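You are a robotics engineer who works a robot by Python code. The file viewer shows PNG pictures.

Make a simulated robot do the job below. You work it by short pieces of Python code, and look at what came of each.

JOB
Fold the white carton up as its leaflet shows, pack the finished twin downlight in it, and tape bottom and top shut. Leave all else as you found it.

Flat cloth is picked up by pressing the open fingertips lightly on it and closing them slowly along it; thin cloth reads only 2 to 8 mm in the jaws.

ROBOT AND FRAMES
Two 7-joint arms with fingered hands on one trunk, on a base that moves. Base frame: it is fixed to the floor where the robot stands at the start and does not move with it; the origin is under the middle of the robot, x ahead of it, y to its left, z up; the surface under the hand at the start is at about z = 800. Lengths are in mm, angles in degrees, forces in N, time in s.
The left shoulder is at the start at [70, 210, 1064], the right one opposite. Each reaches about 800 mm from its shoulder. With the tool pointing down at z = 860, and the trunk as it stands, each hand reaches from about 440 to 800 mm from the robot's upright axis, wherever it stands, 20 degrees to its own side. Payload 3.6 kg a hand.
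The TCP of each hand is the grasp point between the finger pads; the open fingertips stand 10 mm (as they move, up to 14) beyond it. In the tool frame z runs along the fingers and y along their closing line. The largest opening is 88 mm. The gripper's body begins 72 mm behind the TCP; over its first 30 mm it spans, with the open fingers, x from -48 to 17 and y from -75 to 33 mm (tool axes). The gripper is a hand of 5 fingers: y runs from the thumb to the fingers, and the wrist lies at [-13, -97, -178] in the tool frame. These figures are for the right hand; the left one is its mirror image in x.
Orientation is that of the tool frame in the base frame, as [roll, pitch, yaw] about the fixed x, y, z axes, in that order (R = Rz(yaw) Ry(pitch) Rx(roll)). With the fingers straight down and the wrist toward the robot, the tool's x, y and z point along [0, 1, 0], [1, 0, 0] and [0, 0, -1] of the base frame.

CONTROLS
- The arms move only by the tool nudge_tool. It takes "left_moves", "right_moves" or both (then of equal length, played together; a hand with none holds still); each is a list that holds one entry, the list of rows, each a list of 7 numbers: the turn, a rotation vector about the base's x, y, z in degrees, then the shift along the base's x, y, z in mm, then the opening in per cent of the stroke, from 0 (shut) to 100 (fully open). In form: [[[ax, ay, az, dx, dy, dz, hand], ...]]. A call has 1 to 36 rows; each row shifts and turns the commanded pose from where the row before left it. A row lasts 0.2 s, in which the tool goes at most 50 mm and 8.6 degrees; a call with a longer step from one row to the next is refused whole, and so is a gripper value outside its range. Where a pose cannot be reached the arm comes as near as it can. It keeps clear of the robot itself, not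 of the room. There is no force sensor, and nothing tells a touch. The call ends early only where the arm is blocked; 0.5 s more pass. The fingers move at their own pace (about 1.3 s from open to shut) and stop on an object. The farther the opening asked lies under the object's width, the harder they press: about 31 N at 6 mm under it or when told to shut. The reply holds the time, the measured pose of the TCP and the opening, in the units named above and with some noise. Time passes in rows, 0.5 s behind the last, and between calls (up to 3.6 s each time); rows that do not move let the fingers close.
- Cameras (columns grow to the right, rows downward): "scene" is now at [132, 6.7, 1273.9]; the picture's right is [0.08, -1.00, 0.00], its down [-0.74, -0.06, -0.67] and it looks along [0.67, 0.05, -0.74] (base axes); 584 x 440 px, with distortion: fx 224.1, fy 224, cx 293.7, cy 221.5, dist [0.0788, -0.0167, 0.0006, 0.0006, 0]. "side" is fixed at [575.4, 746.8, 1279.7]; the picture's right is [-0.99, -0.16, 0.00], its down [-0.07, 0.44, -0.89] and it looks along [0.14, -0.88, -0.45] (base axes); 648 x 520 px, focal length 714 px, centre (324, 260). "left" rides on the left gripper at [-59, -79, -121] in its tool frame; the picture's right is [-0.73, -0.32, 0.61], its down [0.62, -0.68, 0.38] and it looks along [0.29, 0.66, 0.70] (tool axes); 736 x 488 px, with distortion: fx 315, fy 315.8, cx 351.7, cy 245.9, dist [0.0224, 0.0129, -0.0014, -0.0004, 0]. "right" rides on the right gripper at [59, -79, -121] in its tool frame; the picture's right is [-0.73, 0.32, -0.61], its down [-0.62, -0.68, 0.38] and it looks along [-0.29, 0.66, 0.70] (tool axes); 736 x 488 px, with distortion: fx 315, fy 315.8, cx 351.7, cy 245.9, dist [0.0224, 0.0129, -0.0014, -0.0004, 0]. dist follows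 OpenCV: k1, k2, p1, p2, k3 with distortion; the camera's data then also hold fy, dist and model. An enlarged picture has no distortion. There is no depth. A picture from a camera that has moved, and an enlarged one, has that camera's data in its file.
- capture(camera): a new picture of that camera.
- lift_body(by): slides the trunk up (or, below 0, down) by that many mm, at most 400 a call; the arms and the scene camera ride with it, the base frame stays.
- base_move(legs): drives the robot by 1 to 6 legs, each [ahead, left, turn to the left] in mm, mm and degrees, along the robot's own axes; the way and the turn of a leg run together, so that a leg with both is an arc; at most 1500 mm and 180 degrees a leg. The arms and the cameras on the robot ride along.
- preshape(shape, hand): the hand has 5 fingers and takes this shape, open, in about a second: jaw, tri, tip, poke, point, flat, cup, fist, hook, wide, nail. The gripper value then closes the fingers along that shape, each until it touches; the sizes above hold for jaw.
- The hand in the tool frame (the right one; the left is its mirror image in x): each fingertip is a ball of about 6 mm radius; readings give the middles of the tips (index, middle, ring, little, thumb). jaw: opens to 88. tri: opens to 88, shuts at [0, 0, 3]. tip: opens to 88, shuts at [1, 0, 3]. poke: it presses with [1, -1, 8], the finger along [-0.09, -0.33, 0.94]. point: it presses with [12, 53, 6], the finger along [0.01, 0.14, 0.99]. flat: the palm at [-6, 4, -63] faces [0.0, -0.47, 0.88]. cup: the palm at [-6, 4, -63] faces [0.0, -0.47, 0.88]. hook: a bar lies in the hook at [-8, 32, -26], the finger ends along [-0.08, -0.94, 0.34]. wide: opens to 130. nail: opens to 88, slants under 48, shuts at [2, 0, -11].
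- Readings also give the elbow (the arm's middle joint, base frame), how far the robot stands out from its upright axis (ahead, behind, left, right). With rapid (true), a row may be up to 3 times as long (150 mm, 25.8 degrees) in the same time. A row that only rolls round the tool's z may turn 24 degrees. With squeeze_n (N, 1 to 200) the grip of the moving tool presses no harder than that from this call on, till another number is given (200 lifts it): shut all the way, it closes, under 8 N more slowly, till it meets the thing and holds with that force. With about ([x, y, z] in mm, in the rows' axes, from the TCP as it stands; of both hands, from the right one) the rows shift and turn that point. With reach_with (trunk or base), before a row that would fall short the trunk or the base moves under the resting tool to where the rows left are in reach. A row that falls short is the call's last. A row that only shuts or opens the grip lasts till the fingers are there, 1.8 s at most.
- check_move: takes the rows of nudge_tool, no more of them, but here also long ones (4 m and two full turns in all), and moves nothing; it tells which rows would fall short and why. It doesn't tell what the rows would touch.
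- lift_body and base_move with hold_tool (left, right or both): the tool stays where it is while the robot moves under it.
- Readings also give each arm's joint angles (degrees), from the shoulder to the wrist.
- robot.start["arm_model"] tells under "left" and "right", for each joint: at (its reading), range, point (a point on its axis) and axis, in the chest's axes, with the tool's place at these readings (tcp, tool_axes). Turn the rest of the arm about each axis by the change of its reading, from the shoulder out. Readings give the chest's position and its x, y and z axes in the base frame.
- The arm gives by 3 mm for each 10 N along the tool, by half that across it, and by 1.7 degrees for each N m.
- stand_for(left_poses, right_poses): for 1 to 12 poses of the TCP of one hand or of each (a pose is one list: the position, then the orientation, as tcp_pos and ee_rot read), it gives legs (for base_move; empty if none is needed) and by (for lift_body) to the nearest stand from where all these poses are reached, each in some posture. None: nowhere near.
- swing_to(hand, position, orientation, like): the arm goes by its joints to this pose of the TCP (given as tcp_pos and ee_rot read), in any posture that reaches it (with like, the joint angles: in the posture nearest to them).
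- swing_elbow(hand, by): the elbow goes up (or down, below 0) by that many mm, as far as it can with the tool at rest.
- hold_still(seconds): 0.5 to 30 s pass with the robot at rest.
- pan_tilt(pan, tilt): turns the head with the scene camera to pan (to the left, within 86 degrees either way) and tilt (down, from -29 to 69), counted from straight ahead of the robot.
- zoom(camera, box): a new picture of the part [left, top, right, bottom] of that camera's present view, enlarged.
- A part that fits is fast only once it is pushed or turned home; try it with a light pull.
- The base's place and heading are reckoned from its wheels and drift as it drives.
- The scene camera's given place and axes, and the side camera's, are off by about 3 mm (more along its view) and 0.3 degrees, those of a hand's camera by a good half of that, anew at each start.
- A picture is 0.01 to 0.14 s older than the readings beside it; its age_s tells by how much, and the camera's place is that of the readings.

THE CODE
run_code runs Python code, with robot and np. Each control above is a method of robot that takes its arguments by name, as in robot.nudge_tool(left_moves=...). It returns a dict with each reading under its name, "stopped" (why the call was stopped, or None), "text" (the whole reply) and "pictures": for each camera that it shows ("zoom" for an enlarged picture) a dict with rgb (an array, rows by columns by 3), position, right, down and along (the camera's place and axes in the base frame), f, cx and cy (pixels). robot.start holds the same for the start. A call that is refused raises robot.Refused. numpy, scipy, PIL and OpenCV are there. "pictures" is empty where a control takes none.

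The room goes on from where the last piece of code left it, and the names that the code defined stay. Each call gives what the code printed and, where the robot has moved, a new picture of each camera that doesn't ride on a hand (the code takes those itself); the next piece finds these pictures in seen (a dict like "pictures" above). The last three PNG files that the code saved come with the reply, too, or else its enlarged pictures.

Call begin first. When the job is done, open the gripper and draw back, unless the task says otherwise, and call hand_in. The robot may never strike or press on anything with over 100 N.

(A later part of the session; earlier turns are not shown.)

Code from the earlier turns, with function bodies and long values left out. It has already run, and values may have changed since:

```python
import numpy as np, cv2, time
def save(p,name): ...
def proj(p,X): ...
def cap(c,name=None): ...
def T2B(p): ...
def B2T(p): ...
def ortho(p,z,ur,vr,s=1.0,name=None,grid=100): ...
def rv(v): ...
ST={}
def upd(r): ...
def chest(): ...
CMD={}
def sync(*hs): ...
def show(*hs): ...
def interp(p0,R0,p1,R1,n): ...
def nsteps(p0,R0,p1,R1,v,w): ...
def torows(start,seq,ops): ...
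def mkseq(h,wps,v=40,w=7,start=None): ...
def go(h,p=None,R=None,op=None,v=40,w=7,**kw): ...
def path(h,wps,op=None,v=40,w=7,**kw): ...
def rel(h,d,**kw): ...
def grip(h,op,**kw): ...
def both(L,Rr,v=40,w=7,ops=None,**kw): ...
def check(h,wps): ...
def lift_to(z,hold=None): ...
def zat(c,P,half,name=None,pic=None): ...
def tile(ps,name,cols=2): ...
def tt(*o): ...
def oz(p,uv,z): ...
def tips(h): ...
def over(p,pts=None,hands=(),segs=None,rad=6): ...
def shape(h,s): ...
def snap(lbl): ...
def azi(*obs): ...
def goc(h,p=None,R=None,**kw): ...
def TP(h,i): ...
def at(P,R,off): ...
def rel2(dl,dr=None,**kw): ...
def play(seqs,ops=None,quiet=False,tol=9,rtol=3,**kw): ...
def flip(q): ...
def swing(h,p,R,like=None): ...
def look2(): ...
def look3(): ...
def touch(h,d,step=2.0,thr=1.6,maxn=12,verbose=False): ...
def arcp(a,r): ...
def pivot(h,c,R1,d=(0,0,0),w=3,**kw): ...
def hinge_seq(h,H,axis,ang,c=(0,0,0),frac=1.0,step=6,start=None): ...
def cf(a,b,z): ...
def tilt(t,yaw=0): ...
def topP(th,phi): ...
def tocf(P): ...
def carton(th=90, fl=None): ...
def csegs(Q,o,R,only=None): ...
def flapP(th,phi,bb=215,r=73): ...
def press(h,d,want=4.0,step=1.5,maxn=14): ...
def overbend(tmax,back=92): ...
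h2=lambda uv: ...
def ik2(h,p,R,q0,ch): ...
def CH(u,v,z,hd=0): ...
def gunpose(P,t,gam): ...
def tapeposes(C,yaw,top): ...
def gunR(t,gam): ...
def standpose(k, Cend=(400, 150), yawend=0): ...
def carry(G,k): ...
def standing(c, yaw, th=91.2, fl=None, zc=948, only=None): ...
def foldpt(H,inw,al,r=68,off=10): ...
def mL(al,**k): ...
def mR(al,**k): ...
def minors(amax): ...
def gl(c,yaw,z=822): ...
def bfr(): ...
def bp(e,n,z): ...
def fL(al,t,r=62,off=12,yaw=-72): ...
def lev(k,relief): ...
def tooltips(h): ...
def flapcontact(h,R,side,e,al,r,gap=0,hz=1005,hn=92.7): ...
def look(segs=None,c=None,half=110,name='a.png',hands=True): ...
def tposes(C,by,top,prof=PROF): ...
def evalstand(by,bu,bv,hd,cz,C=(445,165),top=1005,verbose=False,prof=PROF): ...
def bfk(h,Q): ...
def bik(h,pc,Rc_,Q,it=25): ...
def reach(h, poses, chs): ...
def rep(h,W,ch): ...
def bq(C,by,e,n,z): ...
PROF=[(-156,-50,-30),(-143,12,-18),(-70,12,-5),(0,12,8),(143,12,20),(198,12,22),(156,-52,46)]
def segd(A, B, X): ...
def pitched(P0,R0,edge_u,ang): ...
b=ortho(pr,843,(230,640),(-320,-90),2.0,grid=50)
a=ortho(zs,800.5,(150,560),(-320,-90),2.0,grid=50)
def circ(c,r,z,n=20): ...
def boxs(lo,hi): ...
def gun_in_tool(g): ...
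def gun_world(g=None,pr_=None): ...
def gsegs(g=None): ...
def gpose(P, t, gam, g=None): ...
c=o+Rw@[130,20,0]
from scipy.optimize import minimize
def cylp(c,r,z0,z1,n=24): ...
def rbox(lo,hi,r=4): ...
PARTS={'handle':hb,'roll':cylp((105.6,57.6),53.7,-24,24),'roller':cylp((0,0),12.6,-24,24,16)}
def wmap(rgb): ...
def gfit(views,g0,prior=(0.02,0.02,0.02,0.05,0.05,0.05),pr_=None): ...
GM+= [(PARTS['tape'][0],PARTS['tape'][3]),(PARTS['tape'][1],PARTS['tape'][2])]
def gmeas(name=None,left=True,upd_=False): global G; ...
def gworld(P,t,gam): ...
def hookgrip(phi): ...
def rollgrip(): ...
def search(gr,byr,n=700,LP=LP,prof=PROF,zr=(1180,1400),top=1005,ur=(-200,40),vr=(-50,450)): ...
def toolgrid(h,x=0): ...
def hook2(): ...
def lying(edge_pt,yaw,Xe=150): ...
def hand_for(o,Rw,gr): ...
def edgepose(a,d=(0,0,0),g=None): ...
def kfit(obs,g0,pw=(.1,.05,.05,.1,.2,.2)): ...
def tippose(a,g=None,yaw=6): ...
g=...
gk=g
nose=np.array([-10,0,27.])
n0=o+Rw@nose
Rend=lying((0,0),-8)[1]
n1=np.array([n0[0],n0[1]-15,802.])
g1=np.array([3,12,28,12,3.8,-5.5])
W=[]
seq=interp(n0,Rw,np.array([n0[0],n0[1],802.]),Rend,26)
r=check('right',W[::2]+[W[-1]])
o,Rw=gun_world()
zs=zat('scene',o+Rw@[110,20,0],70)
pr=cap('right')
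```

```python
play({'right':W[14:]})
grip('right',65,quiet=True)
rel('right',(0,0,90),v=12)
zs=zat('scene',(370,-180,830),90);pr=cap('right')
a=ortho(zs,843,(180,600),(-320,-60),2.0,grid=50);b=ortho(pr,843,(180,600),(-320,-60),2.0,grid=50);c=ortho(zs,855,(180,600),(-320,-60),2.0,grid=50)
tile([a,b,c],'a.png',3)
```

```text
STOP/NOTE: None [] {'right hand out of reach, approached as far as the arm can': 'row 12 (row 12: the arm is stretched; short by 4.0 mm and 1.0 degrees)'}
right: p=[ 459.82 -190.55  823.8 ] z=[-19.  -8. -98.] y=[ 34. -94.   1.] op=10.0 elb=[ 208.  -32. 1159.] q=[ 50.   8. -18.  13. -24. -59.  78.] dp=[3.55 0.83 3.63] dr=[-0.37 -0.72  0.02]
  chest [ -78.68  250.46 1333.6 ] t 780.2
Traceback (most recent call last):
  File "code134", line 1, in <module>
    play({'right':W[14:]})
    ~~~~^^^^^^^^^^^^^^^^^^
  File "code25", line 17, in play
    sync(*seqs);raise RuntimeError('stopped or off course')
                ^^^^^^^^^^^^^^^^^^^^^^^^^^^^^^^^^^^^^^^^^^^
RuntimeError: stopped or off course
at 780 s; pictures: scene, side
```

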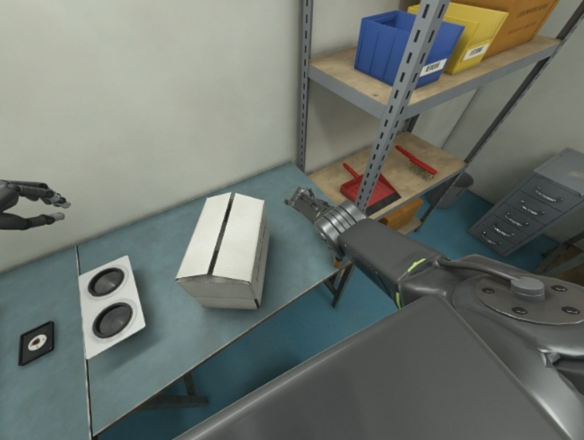

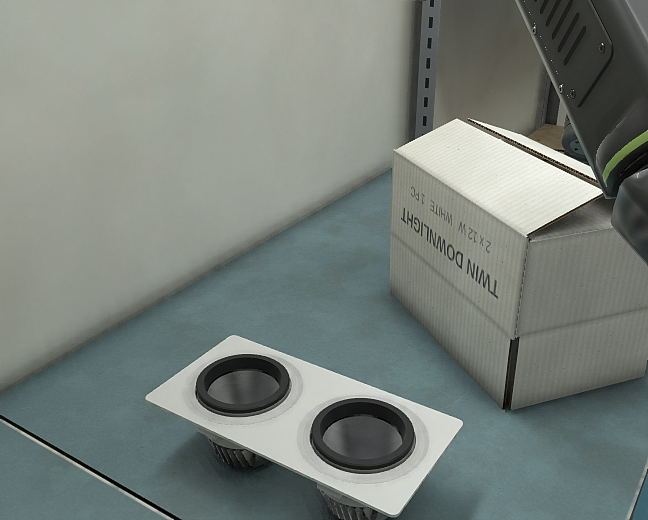

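```python
grip('right',65,quiet=True)
rel('right',(-5,0,100),v=12)
lift_to(1260,hold='right')
r=upd(robot.swing_elbow(hand='right',by=120));show('right')
zs=zat('scene',(370,-180,830),90);pr=cap('right')
a=ortho(zs,843,(180,600),(-320,-60),2.0,grid=50);b=ortho(pr,843,(180,600),(-320,-60),2.0,grid=50);c=ortho(zs,855,(180,600),(-320,-60),2.0,grid=50)
tile([a,b,c],'a.png',3)
```

```text
right: p=[ 453.78 -192.72  921.5 ] z=[-18.  -7. -98.] y=[ 34. -94.   1.] op=55.5 elb=[ 153.  -13. 1100.] q=[ 35.   3.   9.  61. -39. -81.  51.] dp=[-1.04 -2.17 -2.3 ] dr=[ 0.32 -0.31 -0.14]
  chest [ -79.32  247.98 1333.4 ] t 785.1
right: p=[ 453.67 -192.    924.2 ] z=[-18.  -7. -98.] y=[ 34. -94.   1.] op=55.5 elb=[ 204.   80. 1073.] q=[ 48. -18.  44.  72. -70. -72.  28.] dp=[-1.15 -1.45  0.4 ] dr=[ 0.32 -0.31 -0.14]
  chest [ -78.95  250.56 1260.1 ] t 787.8
at 788 s; pictures: scene, side, a.png
```

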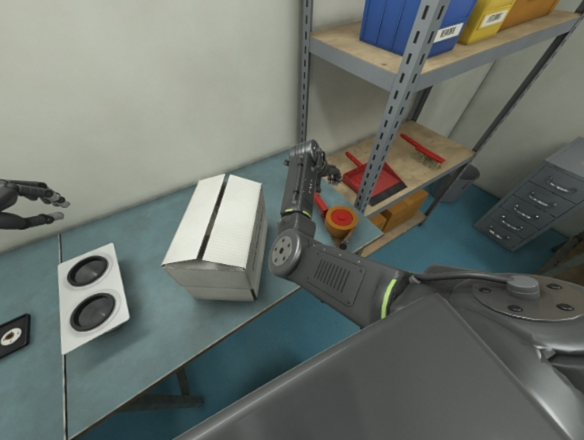

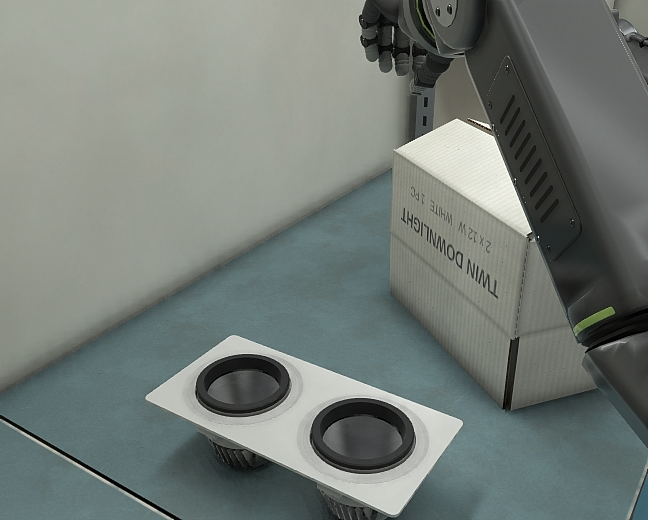

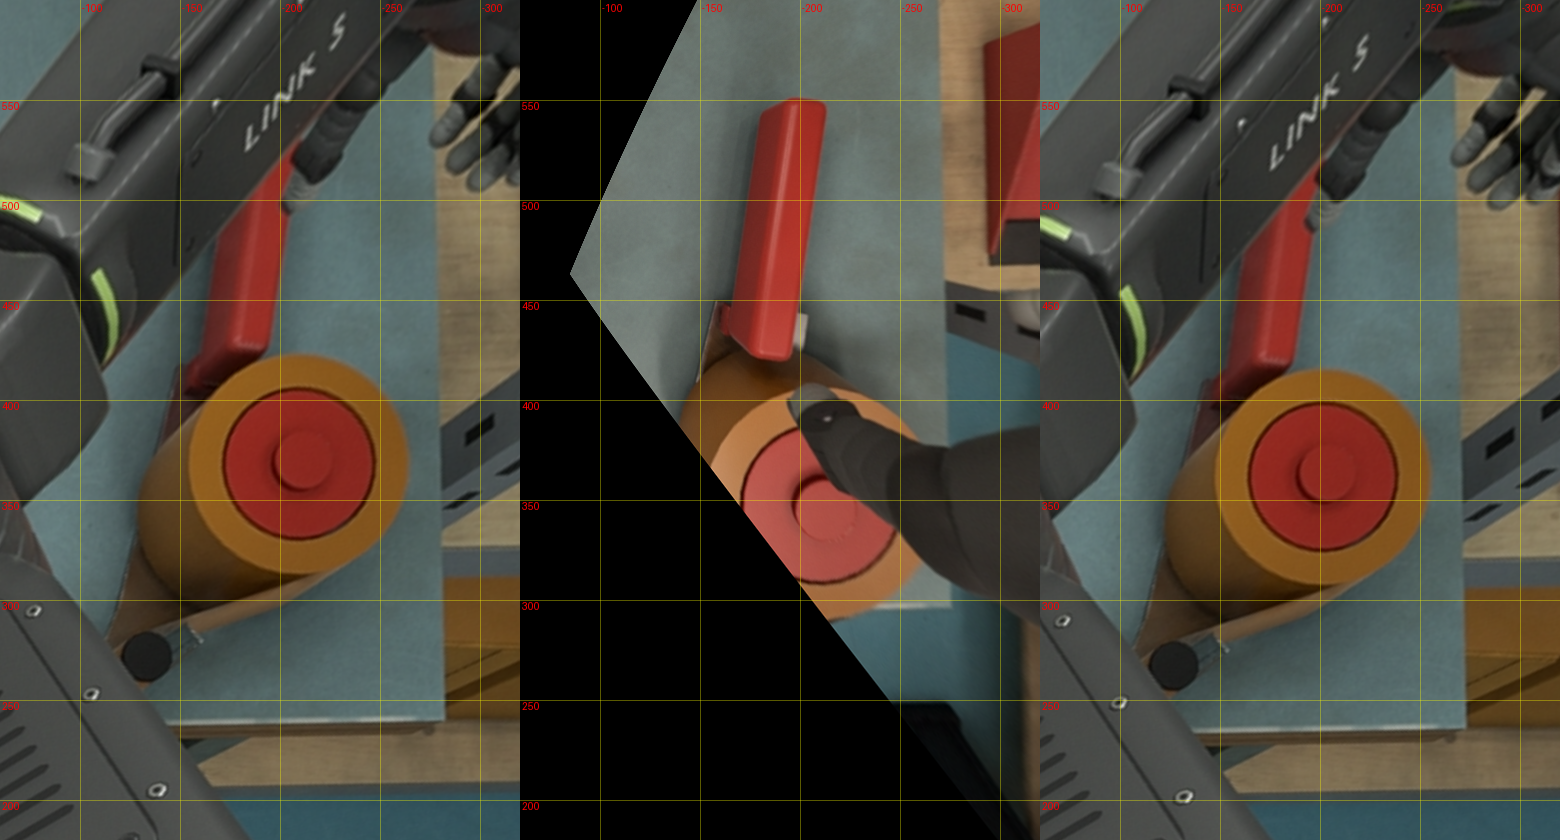

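```python
def gun_from(roller,roll):
    d=np.array(roll,float)-roller;yaw=np.degrees(np.arctan2(d[1],d[0]))+np.degrees(np.arctan2(57.6,105.6));Rw=lying((0,0),yaw)[1]
    return np.array([roll[0],roll[1],829.])-Rw@[105.6,57.6,0],Rw,yaw
def by_roll(c,yaw):
    Rw=lying((0,0),yaw)[1];return np.array([c[0],c[1],829.])-Rw@[105.6,57.6,0],Rw
GP0=np.array([0,0,6.5,0,-3,0.])
o,Rw,y0=gun_from(np.array([267,-127.]),(361,-202));print(y0,o+Rw@[219,28.4,0])
rel('right',(-10,0,50),v=15,quiet=True) if False else None
swing('right',(430,-190,960),tilt(10,-50),like=(80,45,-110,85,50,-60,110))
oF,RF=lying((252.5,-160),160,165);cF=(oF+RF@[105.6,57.6,0])[:2];print(cF,oF)
SLIDE=[((361,-202),-9),((355,-195),15),((345,-185),45),((340,-175),75),((335,-170),105),((330,-165),130),(cF,160)]
W=[hand_for(*by_roll(c,y),gun_in_tool(GP0)) for c,y in SLIDE]
for ch in (chest(),CH(-80,249,1320,-7)): rep('right',W,ch)
```

```text
-9.974938526695066 [ 477.74 -192.88  829.  ]
right: p=[ 428.89 -189.55  960.3 ] z=[ 11. -14. -98.] y=[ 63. -76.  17.] op=55.5 elb=[ 109. -237. 1240.] q=[  88.   59. -113.  102.   33.  -72.  106.] dp=[0. 0. 0.] dr=[0. 0. 0.]
  chest [ -79.54  248.21 1258.7 ] t 792.1
[ 318.3  -152.88] [ 397.84 -243.12  829.  ]
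[ 477. -194.  823.] 13 [  73.   23. -120.   39. -110.   68.  -61.] wr [ 469.  -97. 1001.] el [ 223.  -98. 1159.]
[ 458. -140.  823.] 16 [  77.   33. -120.   69.   51.  -65.  122.] wr [ 411.  -55. 1001.] el [ 201. -147. 1182.]
[407. -86. 823.] 21 [  76.   44. -120.   94.   30.  -60.  115.] wr [ 323.  -36. 1001.] el [ 161. -193. 1187.]
[344. -58. 823.] 31 [  57.   60. -100.  109.   15.  -50.   86.] wr [ 246.  -57. 1001.] el [  76. -236. 1156.]
[280. -67. 823.] 31 [-10.  54. -20. 113.  43. -44.   3.] wr [ 195. -114. 1001.] el [ -73. -210. 1069.]
[237. -95. 823.] 35 [-13.  66. -20. 109.  80. -37. -43.] wr [ 179. -174. 1001.] el [ -78. -243. 1123.]
[ 202. -139.  823.] 42 [  54.   80. -100.   98.  -51.   39.   80.] wr [ 192. -236. 1001.] el [ -13. -272. 1207.]
[ 477. -194.  823.] -50 [  60.    9. -120.    6.   78.  -58.  106.] wr [ 452.  -93. 1009.] el [ 216.  -71. 1181.]
[ 458. -140.  823.] 23 [  68.   27. -120.   55.   51.  -58.  121.] wr [ 411.  -55. 1001.] el [ 204. -114. 1200.]
[407. -86. 823.] 27 [  68.   39. -120.   83.   26.  -54.  119.] wr [ 323.  -36. 1001.] el [ 168. -169. 1211.]
[344. -58. 823.] 37 [  50.   54. -100.   98.    7.  -44.   92.] wr [ 246.  -57. 1001.] el [  85. -216. 1185.]
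[280. -67. 823.] 42 [  1.  57. -40. 102.  38. -30.  11.] wr [ 195. -114. 1001.] el [ -44. -215. 1136.]
[237. -95. 823.] 46 [  45.   71. -100.   98.  -68.    9.  119.] wr [ 179. -174. 1001.] el [  13. -257. 1227.]
[ 202. -139.  823.] 45 [  47.   72. -100.   86.  -43.   36.   68.] wr [ 192. -236. 1001.] el [  14. -259. 1232.]
at 792 s; pictures: scene, side
```

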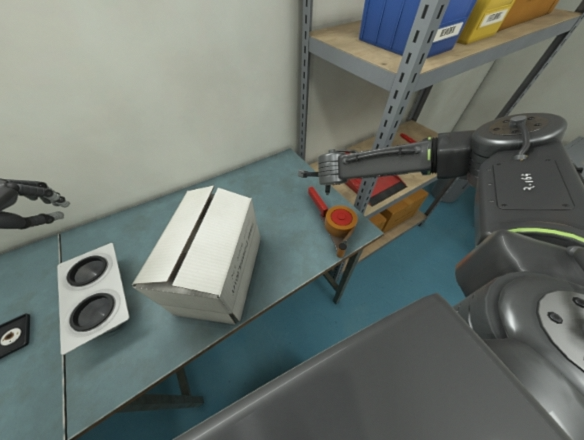

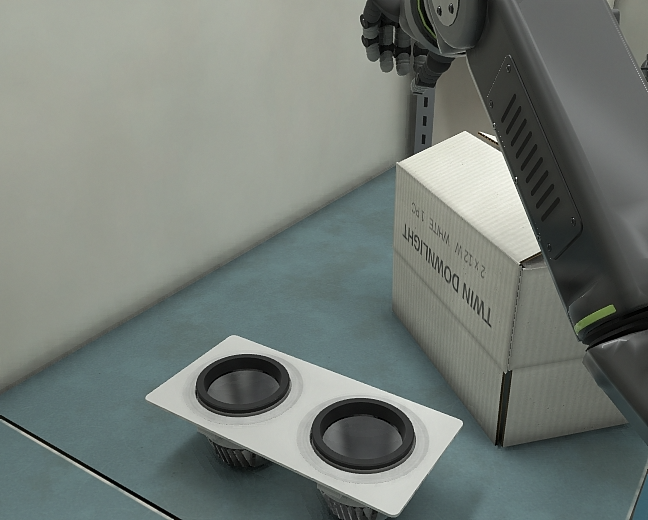

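```python
upd(robot.pan_tilt(pan=0,tilt=52))
ps=cap('scene');zs=zat('scene',(430,220,950),100,pic=ps)
a=ortho(zs,1005,(200,680),(-20,460),1.6,grid=50);b=ortho(zs,800.5,(200,680),(-20,460),1.6,grid=50)
tile([a,b],'a.png',2);save(zs,'b.png')
```

```text
at 793 s; pictures: scene, side, a.png, b.png
```

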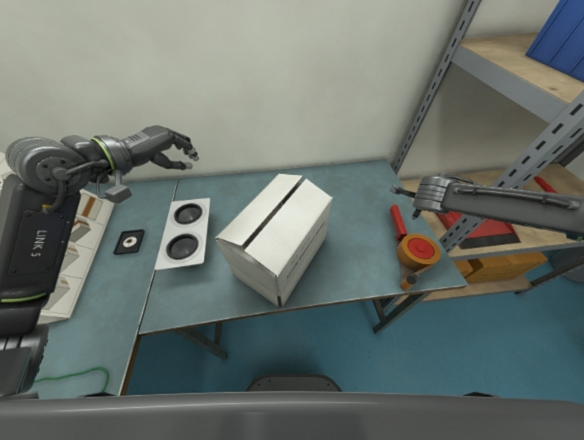

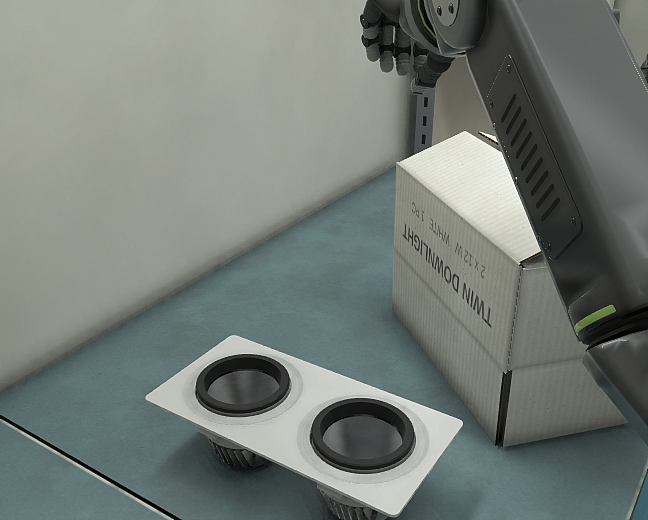

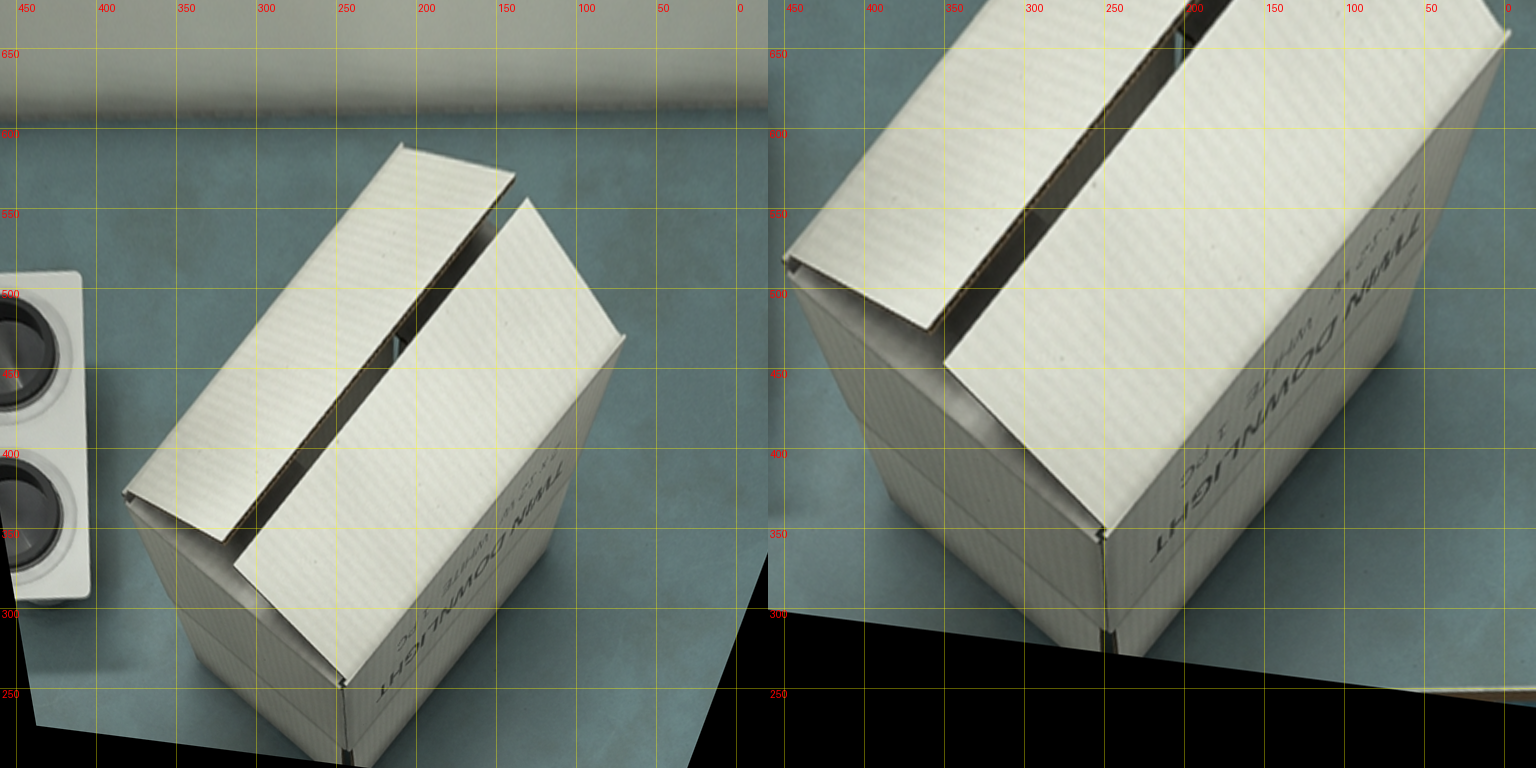

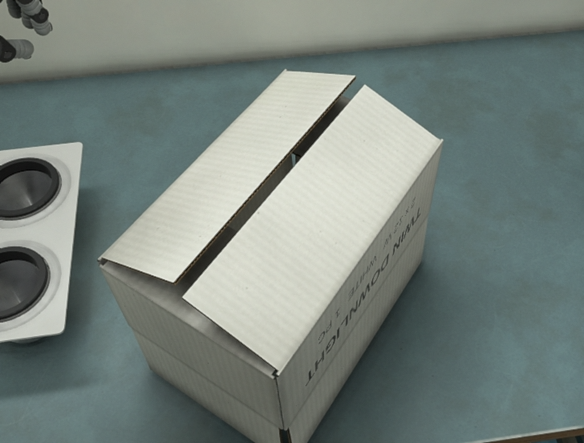

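```python
BC=np.array([421.,227,0]);BY=51.1
upd(robot.pan_tilt(pan=-25,tilt=52))
Wg=[((470,-194,880),tilt(0,-88)),((477,-194,824),tilt(0,-90))]
r=check('right',Wg+W[1:])
if 'every row is in reach' in r['text']:
    go('right',*Wg[0],v=15,w=5,quiet=True);goc('right',*Wg[1],v=12);grip('right',0)
    path('right',W[1:4],v=10,w=3)
    zs=zat('scene',(340,-130,830),90);tile([ortho(zs,855,(150,560),(-330,80),1.6,grid=50),zs],'a.png',2)
```

```text
right right hand would fall short: row 7 (row 7: joint 3 at its end (1 is at the shoulder); short by 10.0 mm and 5.0 degrees; another posture of the arm reaches the last pose; with reach_with the robot looks for a place from which the rows are in reach)
right fingertips at the last pose, as now bent (base frame): [[146.0, -180.0, 820.0], [157.0, -190.0, 820.0], [169.0, -197.0, 822.0], [179.0, -204.0, 834.0], [107.0, -237.0, 821.0]]
at 795 s; pictures: scene, side
```

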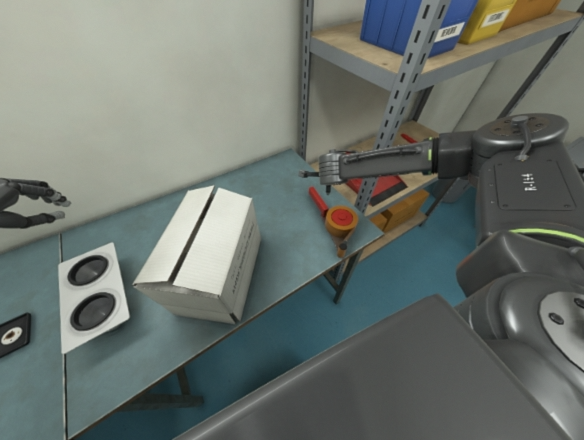

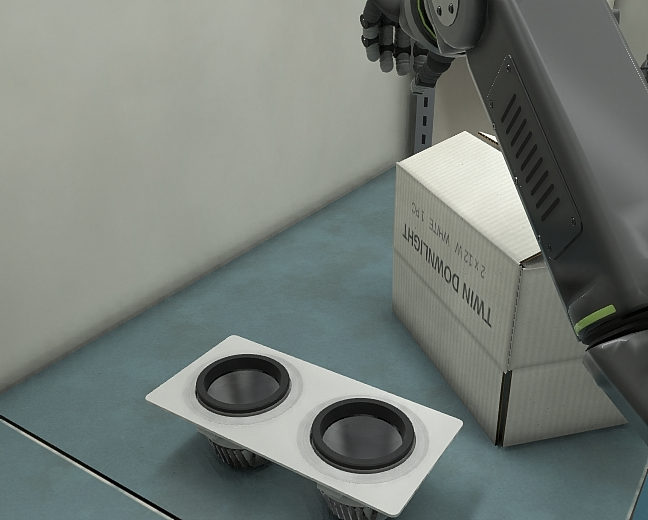

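```python
go('right',*Wg[0],v=15,w=5,quiet=True);goc('right',*Wg[1],v=12);grip('right',0)
path('right',W[1:4],v=10,w=3)
zs=zat('scene',(340,-130,830),90);tile([ortho(zs,855,(150,560),(-330,80),1.6,grid=50),zs],'a.png',2)
r=check('right',W[4:])
```

```text
right: p=[ 476.51 -194.02  823.4 ] z=[   0.    0. -100.] y=[   0. -100.   -0.] op=55.5 elb=[ 210. -111. 1158.] q=[  70.   26. -111.   43.   60.  -69.  118.] dp=[-0.49 -0.02 -0.6 ] dr=[ 0.1 -0.2  0.2]
  chest [ -79.22  250.43 1264.3 ] t 799.8
right: p=[ 476.37 -194.19  823.3 ] z=[   0.    0. -100.] y=[   0. -100.   -0.] op=13.7 elb=[ 210. -108. 1156.] q=[  70.   26. -111.   43.   60.  -69.  118.] dp=[-0.63 -0.19 -0.7 ] dr=[ 0.1 -0.2  0.2]
  chest [ -79.17  250.57 1264.3 ] t 802.0
right: p=[343.33 -60.15 824.2 ] z=[   0.   -0. -100.] y=[ 99. -14.   1.] op=9.2 elb=[ 112. -229. 1198.] q=[  75.   56. -124.  108.   11.  -47.  102.] dp=[-0.78 -1.8   1.2 ] dr=[-0.24 -0.27  0.2 ]
  chest [ -80.66  248.03 1266.2 ] t 808.2
right every row is in reach
right fingertips at the last pose, as now bent (base frame): [[132.0, -198.0, 819.0], [142.0, -208.0, 820.0], [152.0, -218.0, 823.0], [160.0, -227.0, 834.0], [118.0, -224.0, 821.0]]
at 808 s; pictures: scene, side, a.png
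```

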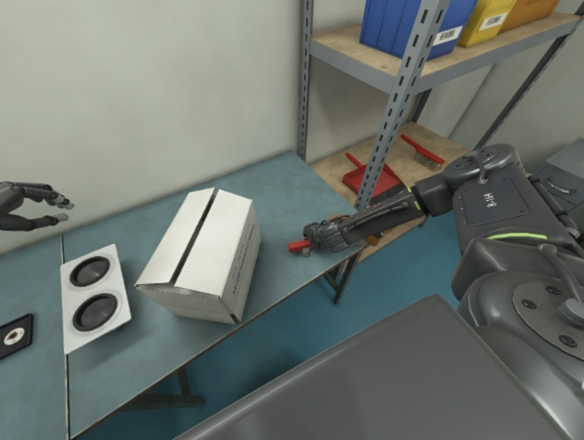

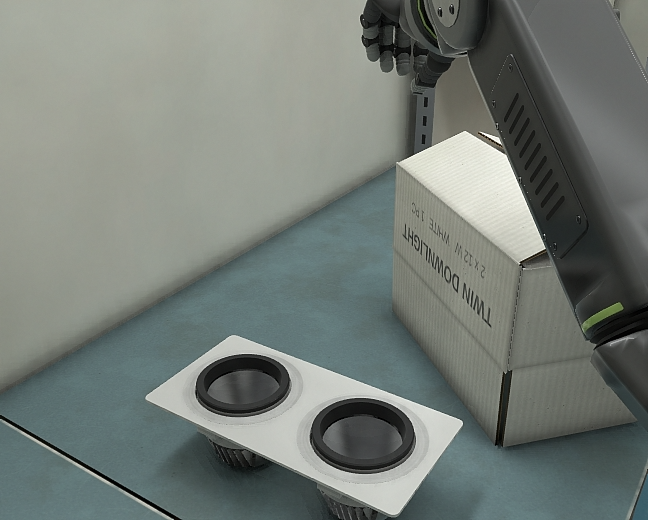

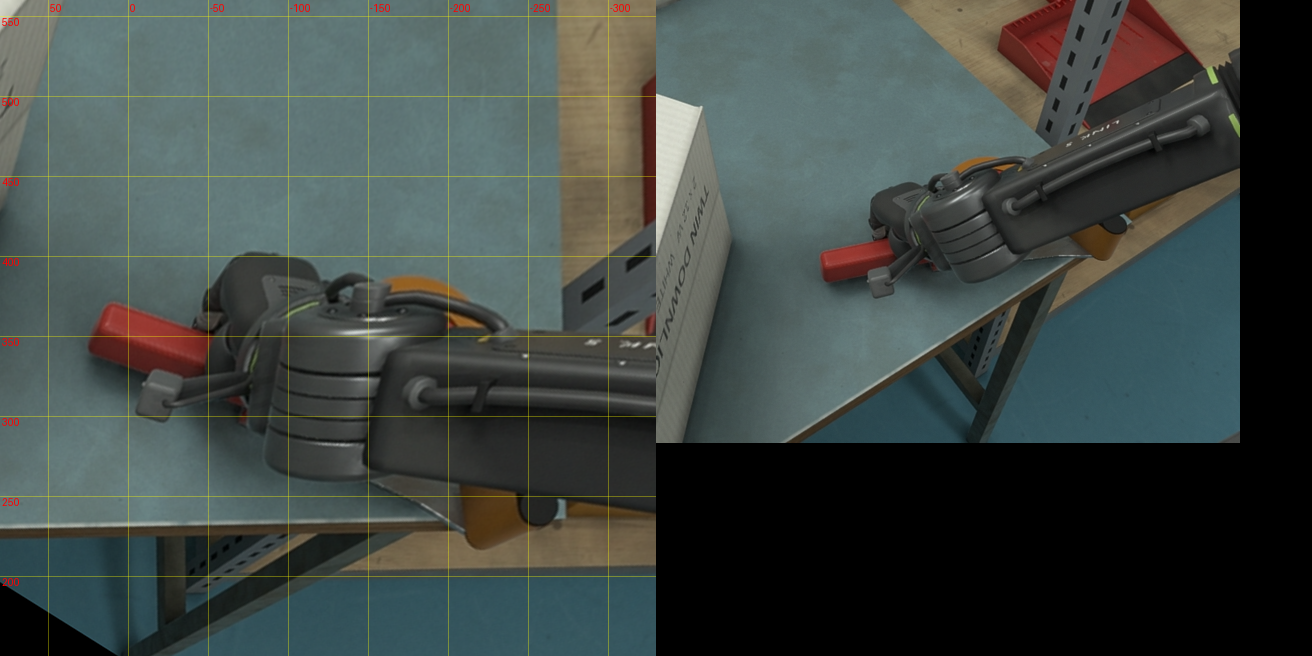

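```python
path('right',W[4:],v=10,w=3)
zs=zat('scene',(280,-160,830),90);pr=cap('right');tile([ortho(zs,855,(80,490),(-330,0),1.8,grid=50),ortho(zs,800.5,(80,490),(-330,0),1.8,grid=50),ortho(pr,843,(80,490),(-330,0),1.8,grid=50)],'a.png',3)
```

```text
right: p=[ 201.25 -140.67  822.2 ] z=[  -0.    1. -100.] y=[23. 97.  1.] op=9.8 elb=[   6. -272. 1225.] q=[  77.   78. -128.   97.  -40.   36.   72.] dp=[-1.21 -2.05 -0.8 ] dr=[ 0.41  0.   -0.  ]
  chest [ -80.52  247.22 1262.  ] t 814.6
at 815 s; pictures: scene, side, a.png
```

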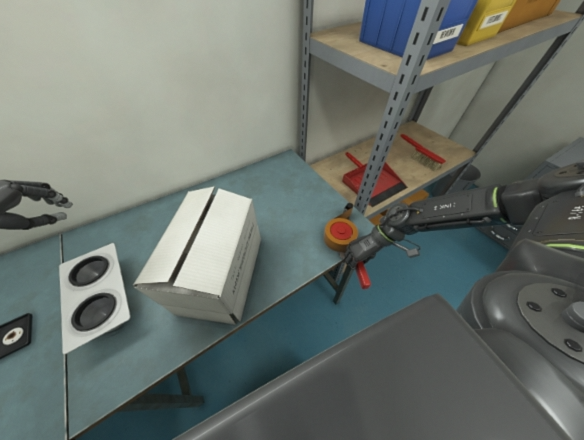

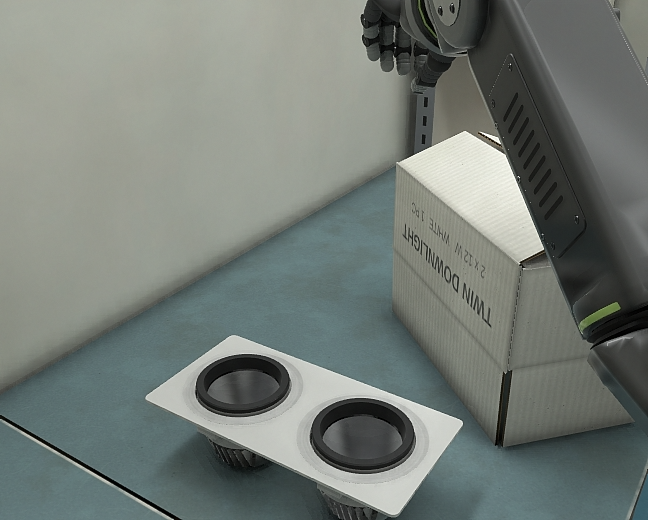

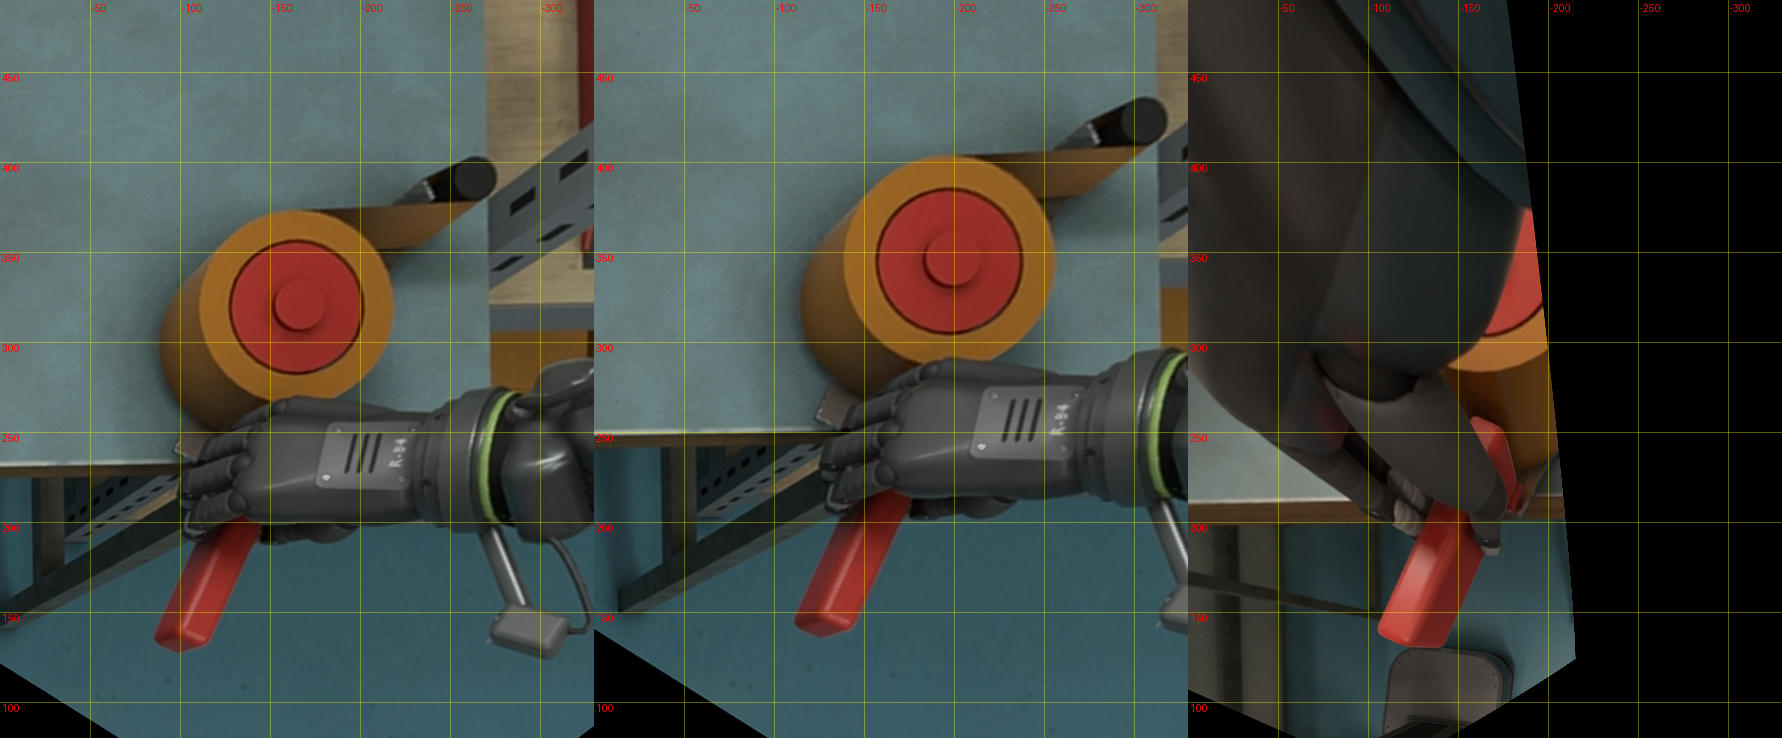

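```python
grip('right',30,quiet=True);a=cap('right')
grip('right',60,quiet=True);b=cap('right')
rel('right',(0,0,80),v=10)
zs=zat('scene',(260,-150,830),80);tile([a,b,ortho(zs,855,(100,440),(-300,-40),1.4,grid=50),zs],'a.png',2)
```

```text
right: p=[ 202.38 -141.47  903.7 ] z=[  -1.   -0. -100.] y=[23. 97. -0.] op=53.6 elb=[ -48. -272. 1246.] q=[  88.   89. -123.  108.  -57.   47.   90.] dp=[-0.08 -2.86  0.7 ] dr=[-0.03  0.32  0.2 ]
  chest [ -80.73  247.45 1262.  ] t 819.5
at 820 s; pictures: scene, side, a.png
```

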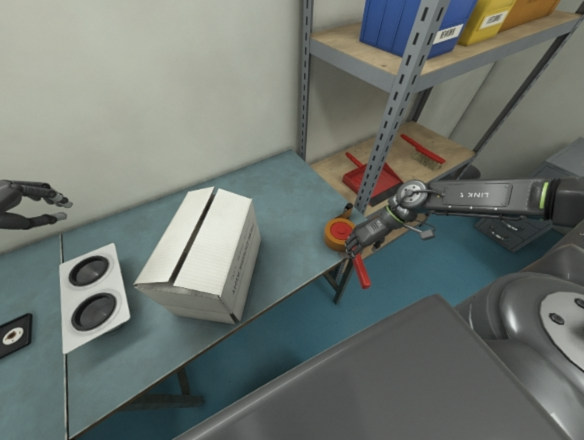

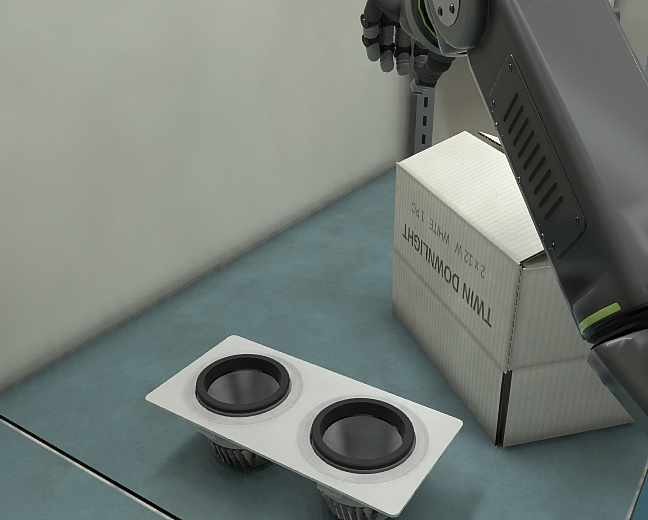

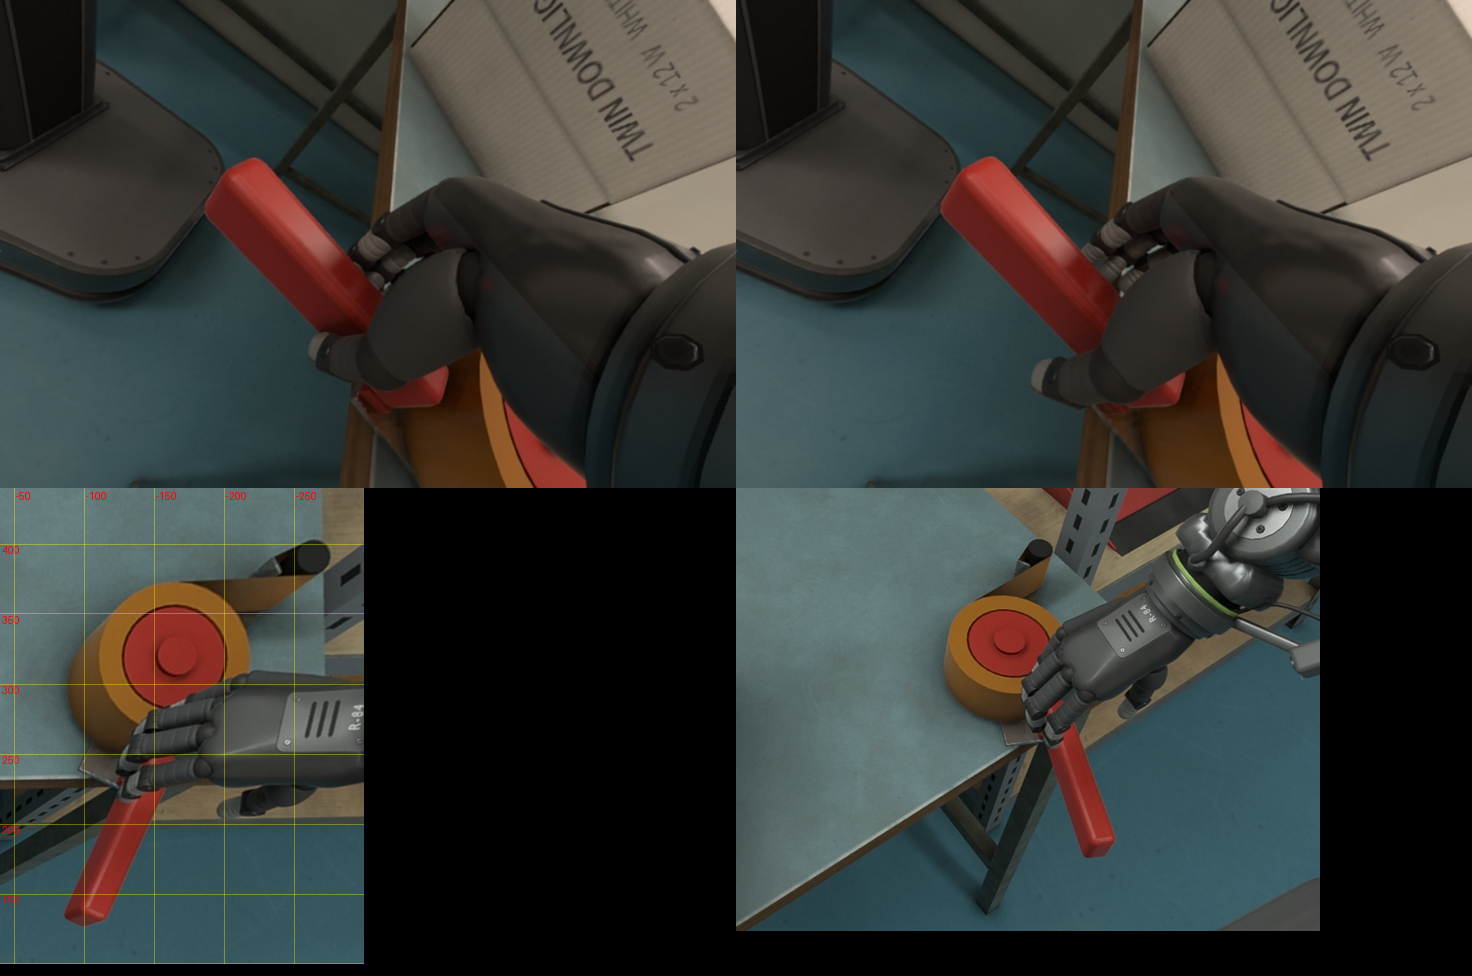

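```python
def wfit(views,o0,yaw0):
    # gun lying on the bench: fit u, v, yaw
    Wm=[wmap(p['rgb']) for p,_ in views]
    def cost(x):
        o,R=by_roll(x[:2],x[2]);c=0
        for (p,parts),w in zip(views,Wm):
            m=np.zeros(w.shape,'u1')
            for k in parts: cv2.fillConvexPoly(m,cv2.convexHull(np.round(proj(p,T2B(PARTS[k]@R.T+o))*16).astype('i4')),255,cv2.LINE_AA,4)
            c-=float((m.astype('f4')*w).sum())/255
        return c
    x=np.r_[o0,yaw0];return minimize(cost,x,method='Nelder-Mead',options={'initial_simplex':np.vstack([x,x+np.eye(3)*2])}).x
x=wfit([(zs,['handle','roll'])],(320,-164),155);print(x);oG,RG_=by_roll(x[:2],x[2])
HC=np.array([-14,14,-44.]);HP=np.array([246,28.4,2.])
pH,RHw=hand_for(oG,RG_,hook2());print(pH,RHw)
pre=pH-RG_[:,1]*35
rel('right',(-25,-20,60),v=15,quiet=True)
Rc0=CMD['right'][1];Rmid=rv([0,0,-85])@Rc0
W=[(CMD['right'][0],Rmid),(pre+[0,0,130],RHw),(pre,RHw),(pH,RHw)]
r=check('right',W)
```

```text
[ 322.   -166.09  155.17]
[214.08 -98.31 818.73] [[ 0.91 -0.2   0.37]
 [-0.42 -0.43  0.8 ]
 [ 0.   -0.88 -0.47]]
right every row is in reach
right fingertips at the last pose, as now bent (base frame): [[149.0, -191.0, 788.0], [139.0, -181.0, 789.0], [128.0, -172.0, 789.0], [113.0, -169.0, 792.0], [168.0, -168.0, 847.0]]
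at 821 s; pictures: scene, side
```

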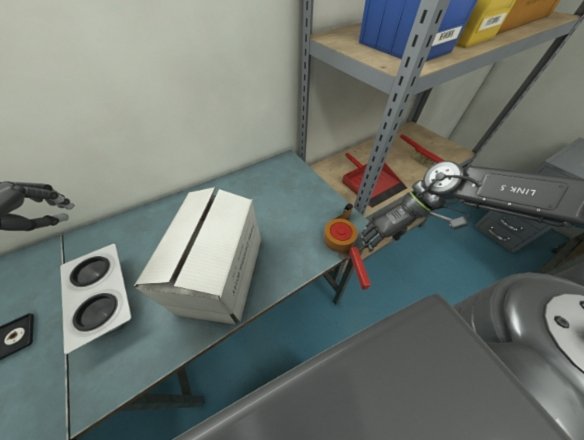

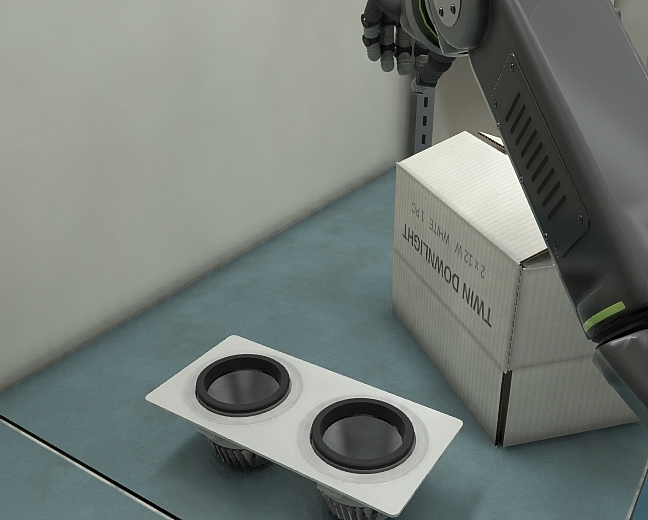

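```python
path('right',W[:2],v=20,w=6)
shape('right','flat');sync('right')
goc('right',pre,RHw,v=15)
print(ST['right_fingertips'])
def wsegs(o,R): return [(o+R@a,o+R@b) for a,b in GM]
zs=zat('scene',(190,-140,830),50);pr=cap('right');pl=zat('left',(190,-140,830),70)
tile([over(p,segs=wsegs(oG,RG_)) for p in (zs,pr)],'a.png',2)
```

```text
right: p=[ 200.86 -131.52  947.6 ] z=[ 37.  80. -47.] y=[-20. -43. -88.] op=53.6 elb=[ -62. -269. 1326.] q=[  4. 106. -47. 121. 116. -32. 107.] dp=[ 1.48 -1.45 -1.13] dr=[-0.16 -0.04  0.03]
  chest [ -80.74  248.44 1263.4 ] t 830.4
right: p=[ 199.56 -130.57  820.  ] z=[ 37.  80. -46.] y=[-20. -42. -89.] op=80.8 elb=[ -59. -268. 1199.] q=[ -2.  82. -47. 103. 100. -32. 107.] dp=[ 0.17 -0.5   1.27] dr=[ 0.38 -0.07 -0.17]
  chest [ -80.64  248.48 1263.4 ] t 834.5
[[10.1, 80.1, -20.0], [-9.8, 88.6, -17.1], [-26.6, 82.0, -19.2], [-46.0, 62.4, -28.0], [34.2, 47.4, -39.2]]
at 834 s; pictures: scene, side, a.png
```

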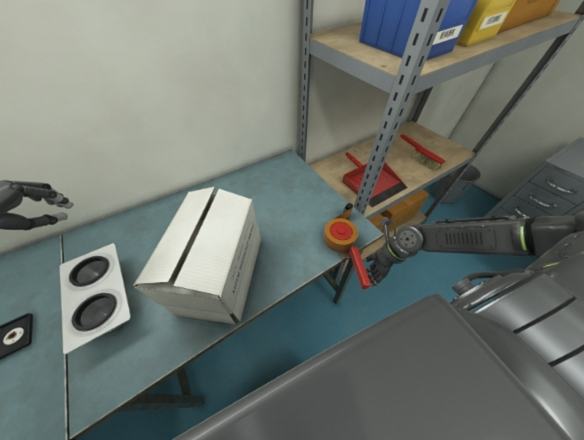

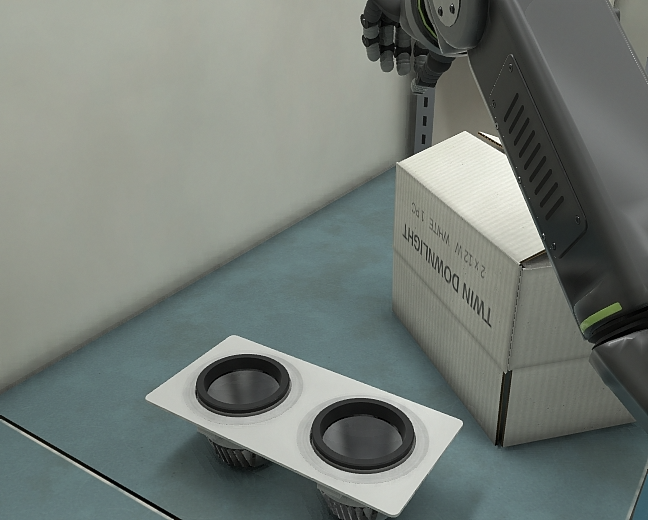

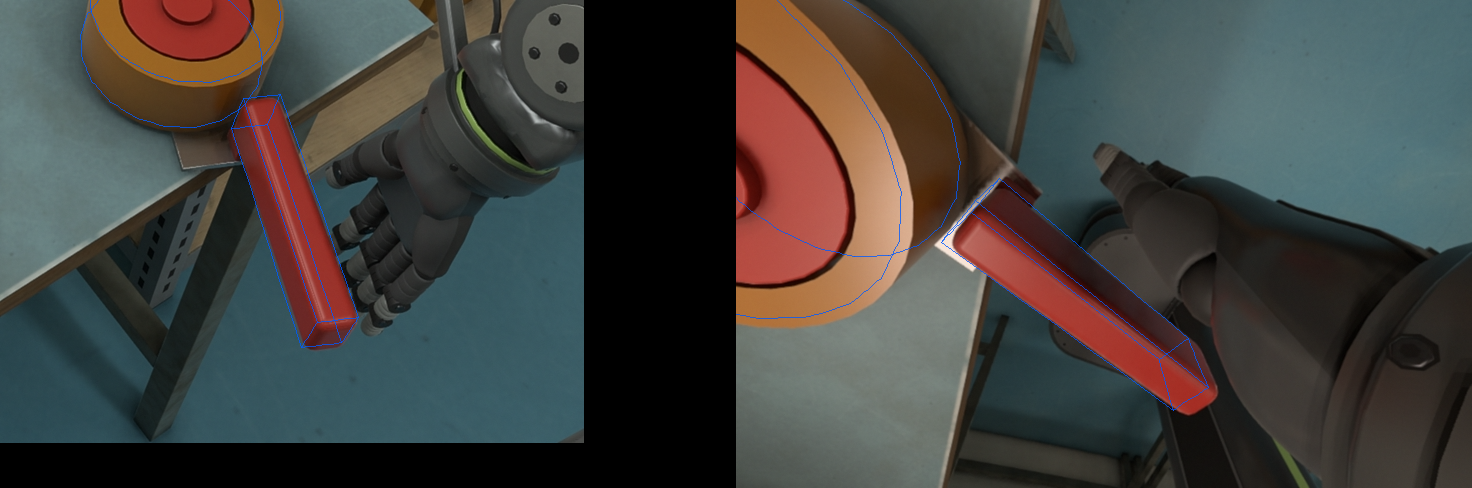

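```python
def tp2(C,by,top,prof,gr):
    t=rv([0,0,by-90])@[-1,0,0.];return [hand_for(*gworld(np.array([C[0],C[1],top+z])+t*s,t,g),gr) for s,z,g in prof]
rep('right',tp2((445,165),52,1005,PROF,hook2()),CH(-90,220,1385))
```

```text
[ 716.  -34. 1119.] -50 [  72.   14. -120.    6. -142.  -38. -169.] wr [ 530. -106. 1190.] el [ 261.  -77. 1301.]
[ 676.   -2. 1215.] 40 [  82.   40. -100.   65. -105.   -9.  121.] wr [ 491.  -73. 1261.] el [ 227. -167. 1344.]
[ 580.   72. 1242.] 44 [ 52.  45. -60. 100.  -6. -21. -16.] wr [ 390.    7. 1264.] el [ 172. -188. 1250.]
[ 483.  148. 1257.] 24 [ 25.  29. -40. 120. -10. -35. -51.] wr [ 291.   84. 1254.] el [ 117. -125. 1145.]
[ 331.  267. 1260.] 11 [ 11.  13. -60. 133. -46. -47. -59.] wr [ 141.  201. 1234.] el [  49.  -36. 1089.]
[ 281.  306. 1260.] 12 [ 22.  12. -80. 131. -58. -65. -50.] wr [  91.  240. 1230.] el [  98.  -24. 1104.]
[ 237.  340. 1167.] 12 [  27.   12. -100.  109.  -84.  -68.  -38.] wr [  65.  260. 1096.] el [ 113.  -28. 1111.]
at 834 s; pictures: none, as the robot has not moved
```

```python
go('right',pH-RG_[:,1]*4,RHw,v=4)
a=[zat('scene',(190,-140,830),50),cap('right')]
shape('right','hook');print(ST['right_fingertips'],ST['right_opening']);show('right')
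a+=[zat('scene',(190,-140,830),50),cap('right')]
tile([over(p,segs=wsegs(oG,RG_)) for p in a],'a.png',2)
```

```text
right: p=[ 212.27 -103.48  820.8 ] z=[ 37.  80. -46.] y=[-20. -42. -89.] op=80.8 elb=[ -56. -262. 1186.] q=[  1.  79. -47. 106.  90. -34. 118.] dp=[-0.13 -1.54  2.07] dr=[ 0.29 -0.03 -0.27]
  chest [ -80.74  248.44 1263.4 ] t 836.4
[[6.5, 29.4, -13.2], [-8.7, 33.8, -6.6], [-23.9, 28.5, -12.8], [-39.8, 20.7, -23.3], [41.1, 43.1, -36.1]] 40.2
right: p=[ 212.65 -103.09  820.7 ] z=[ 38.  80. -46.] y=[-20. -42. -89.] op=40.2 elb=[ -56. -262. 1186.] q=[  1.  79. -47. 106.  90. -34. 118.] dp=[ 0.24 -1.15  1.97] dr=[ 0.34 -0.16 -0.37]
  chest [ -80.64  248.48 1263.4 ] t 837.3
at 838 s; pictures: scene, side, a.png
```

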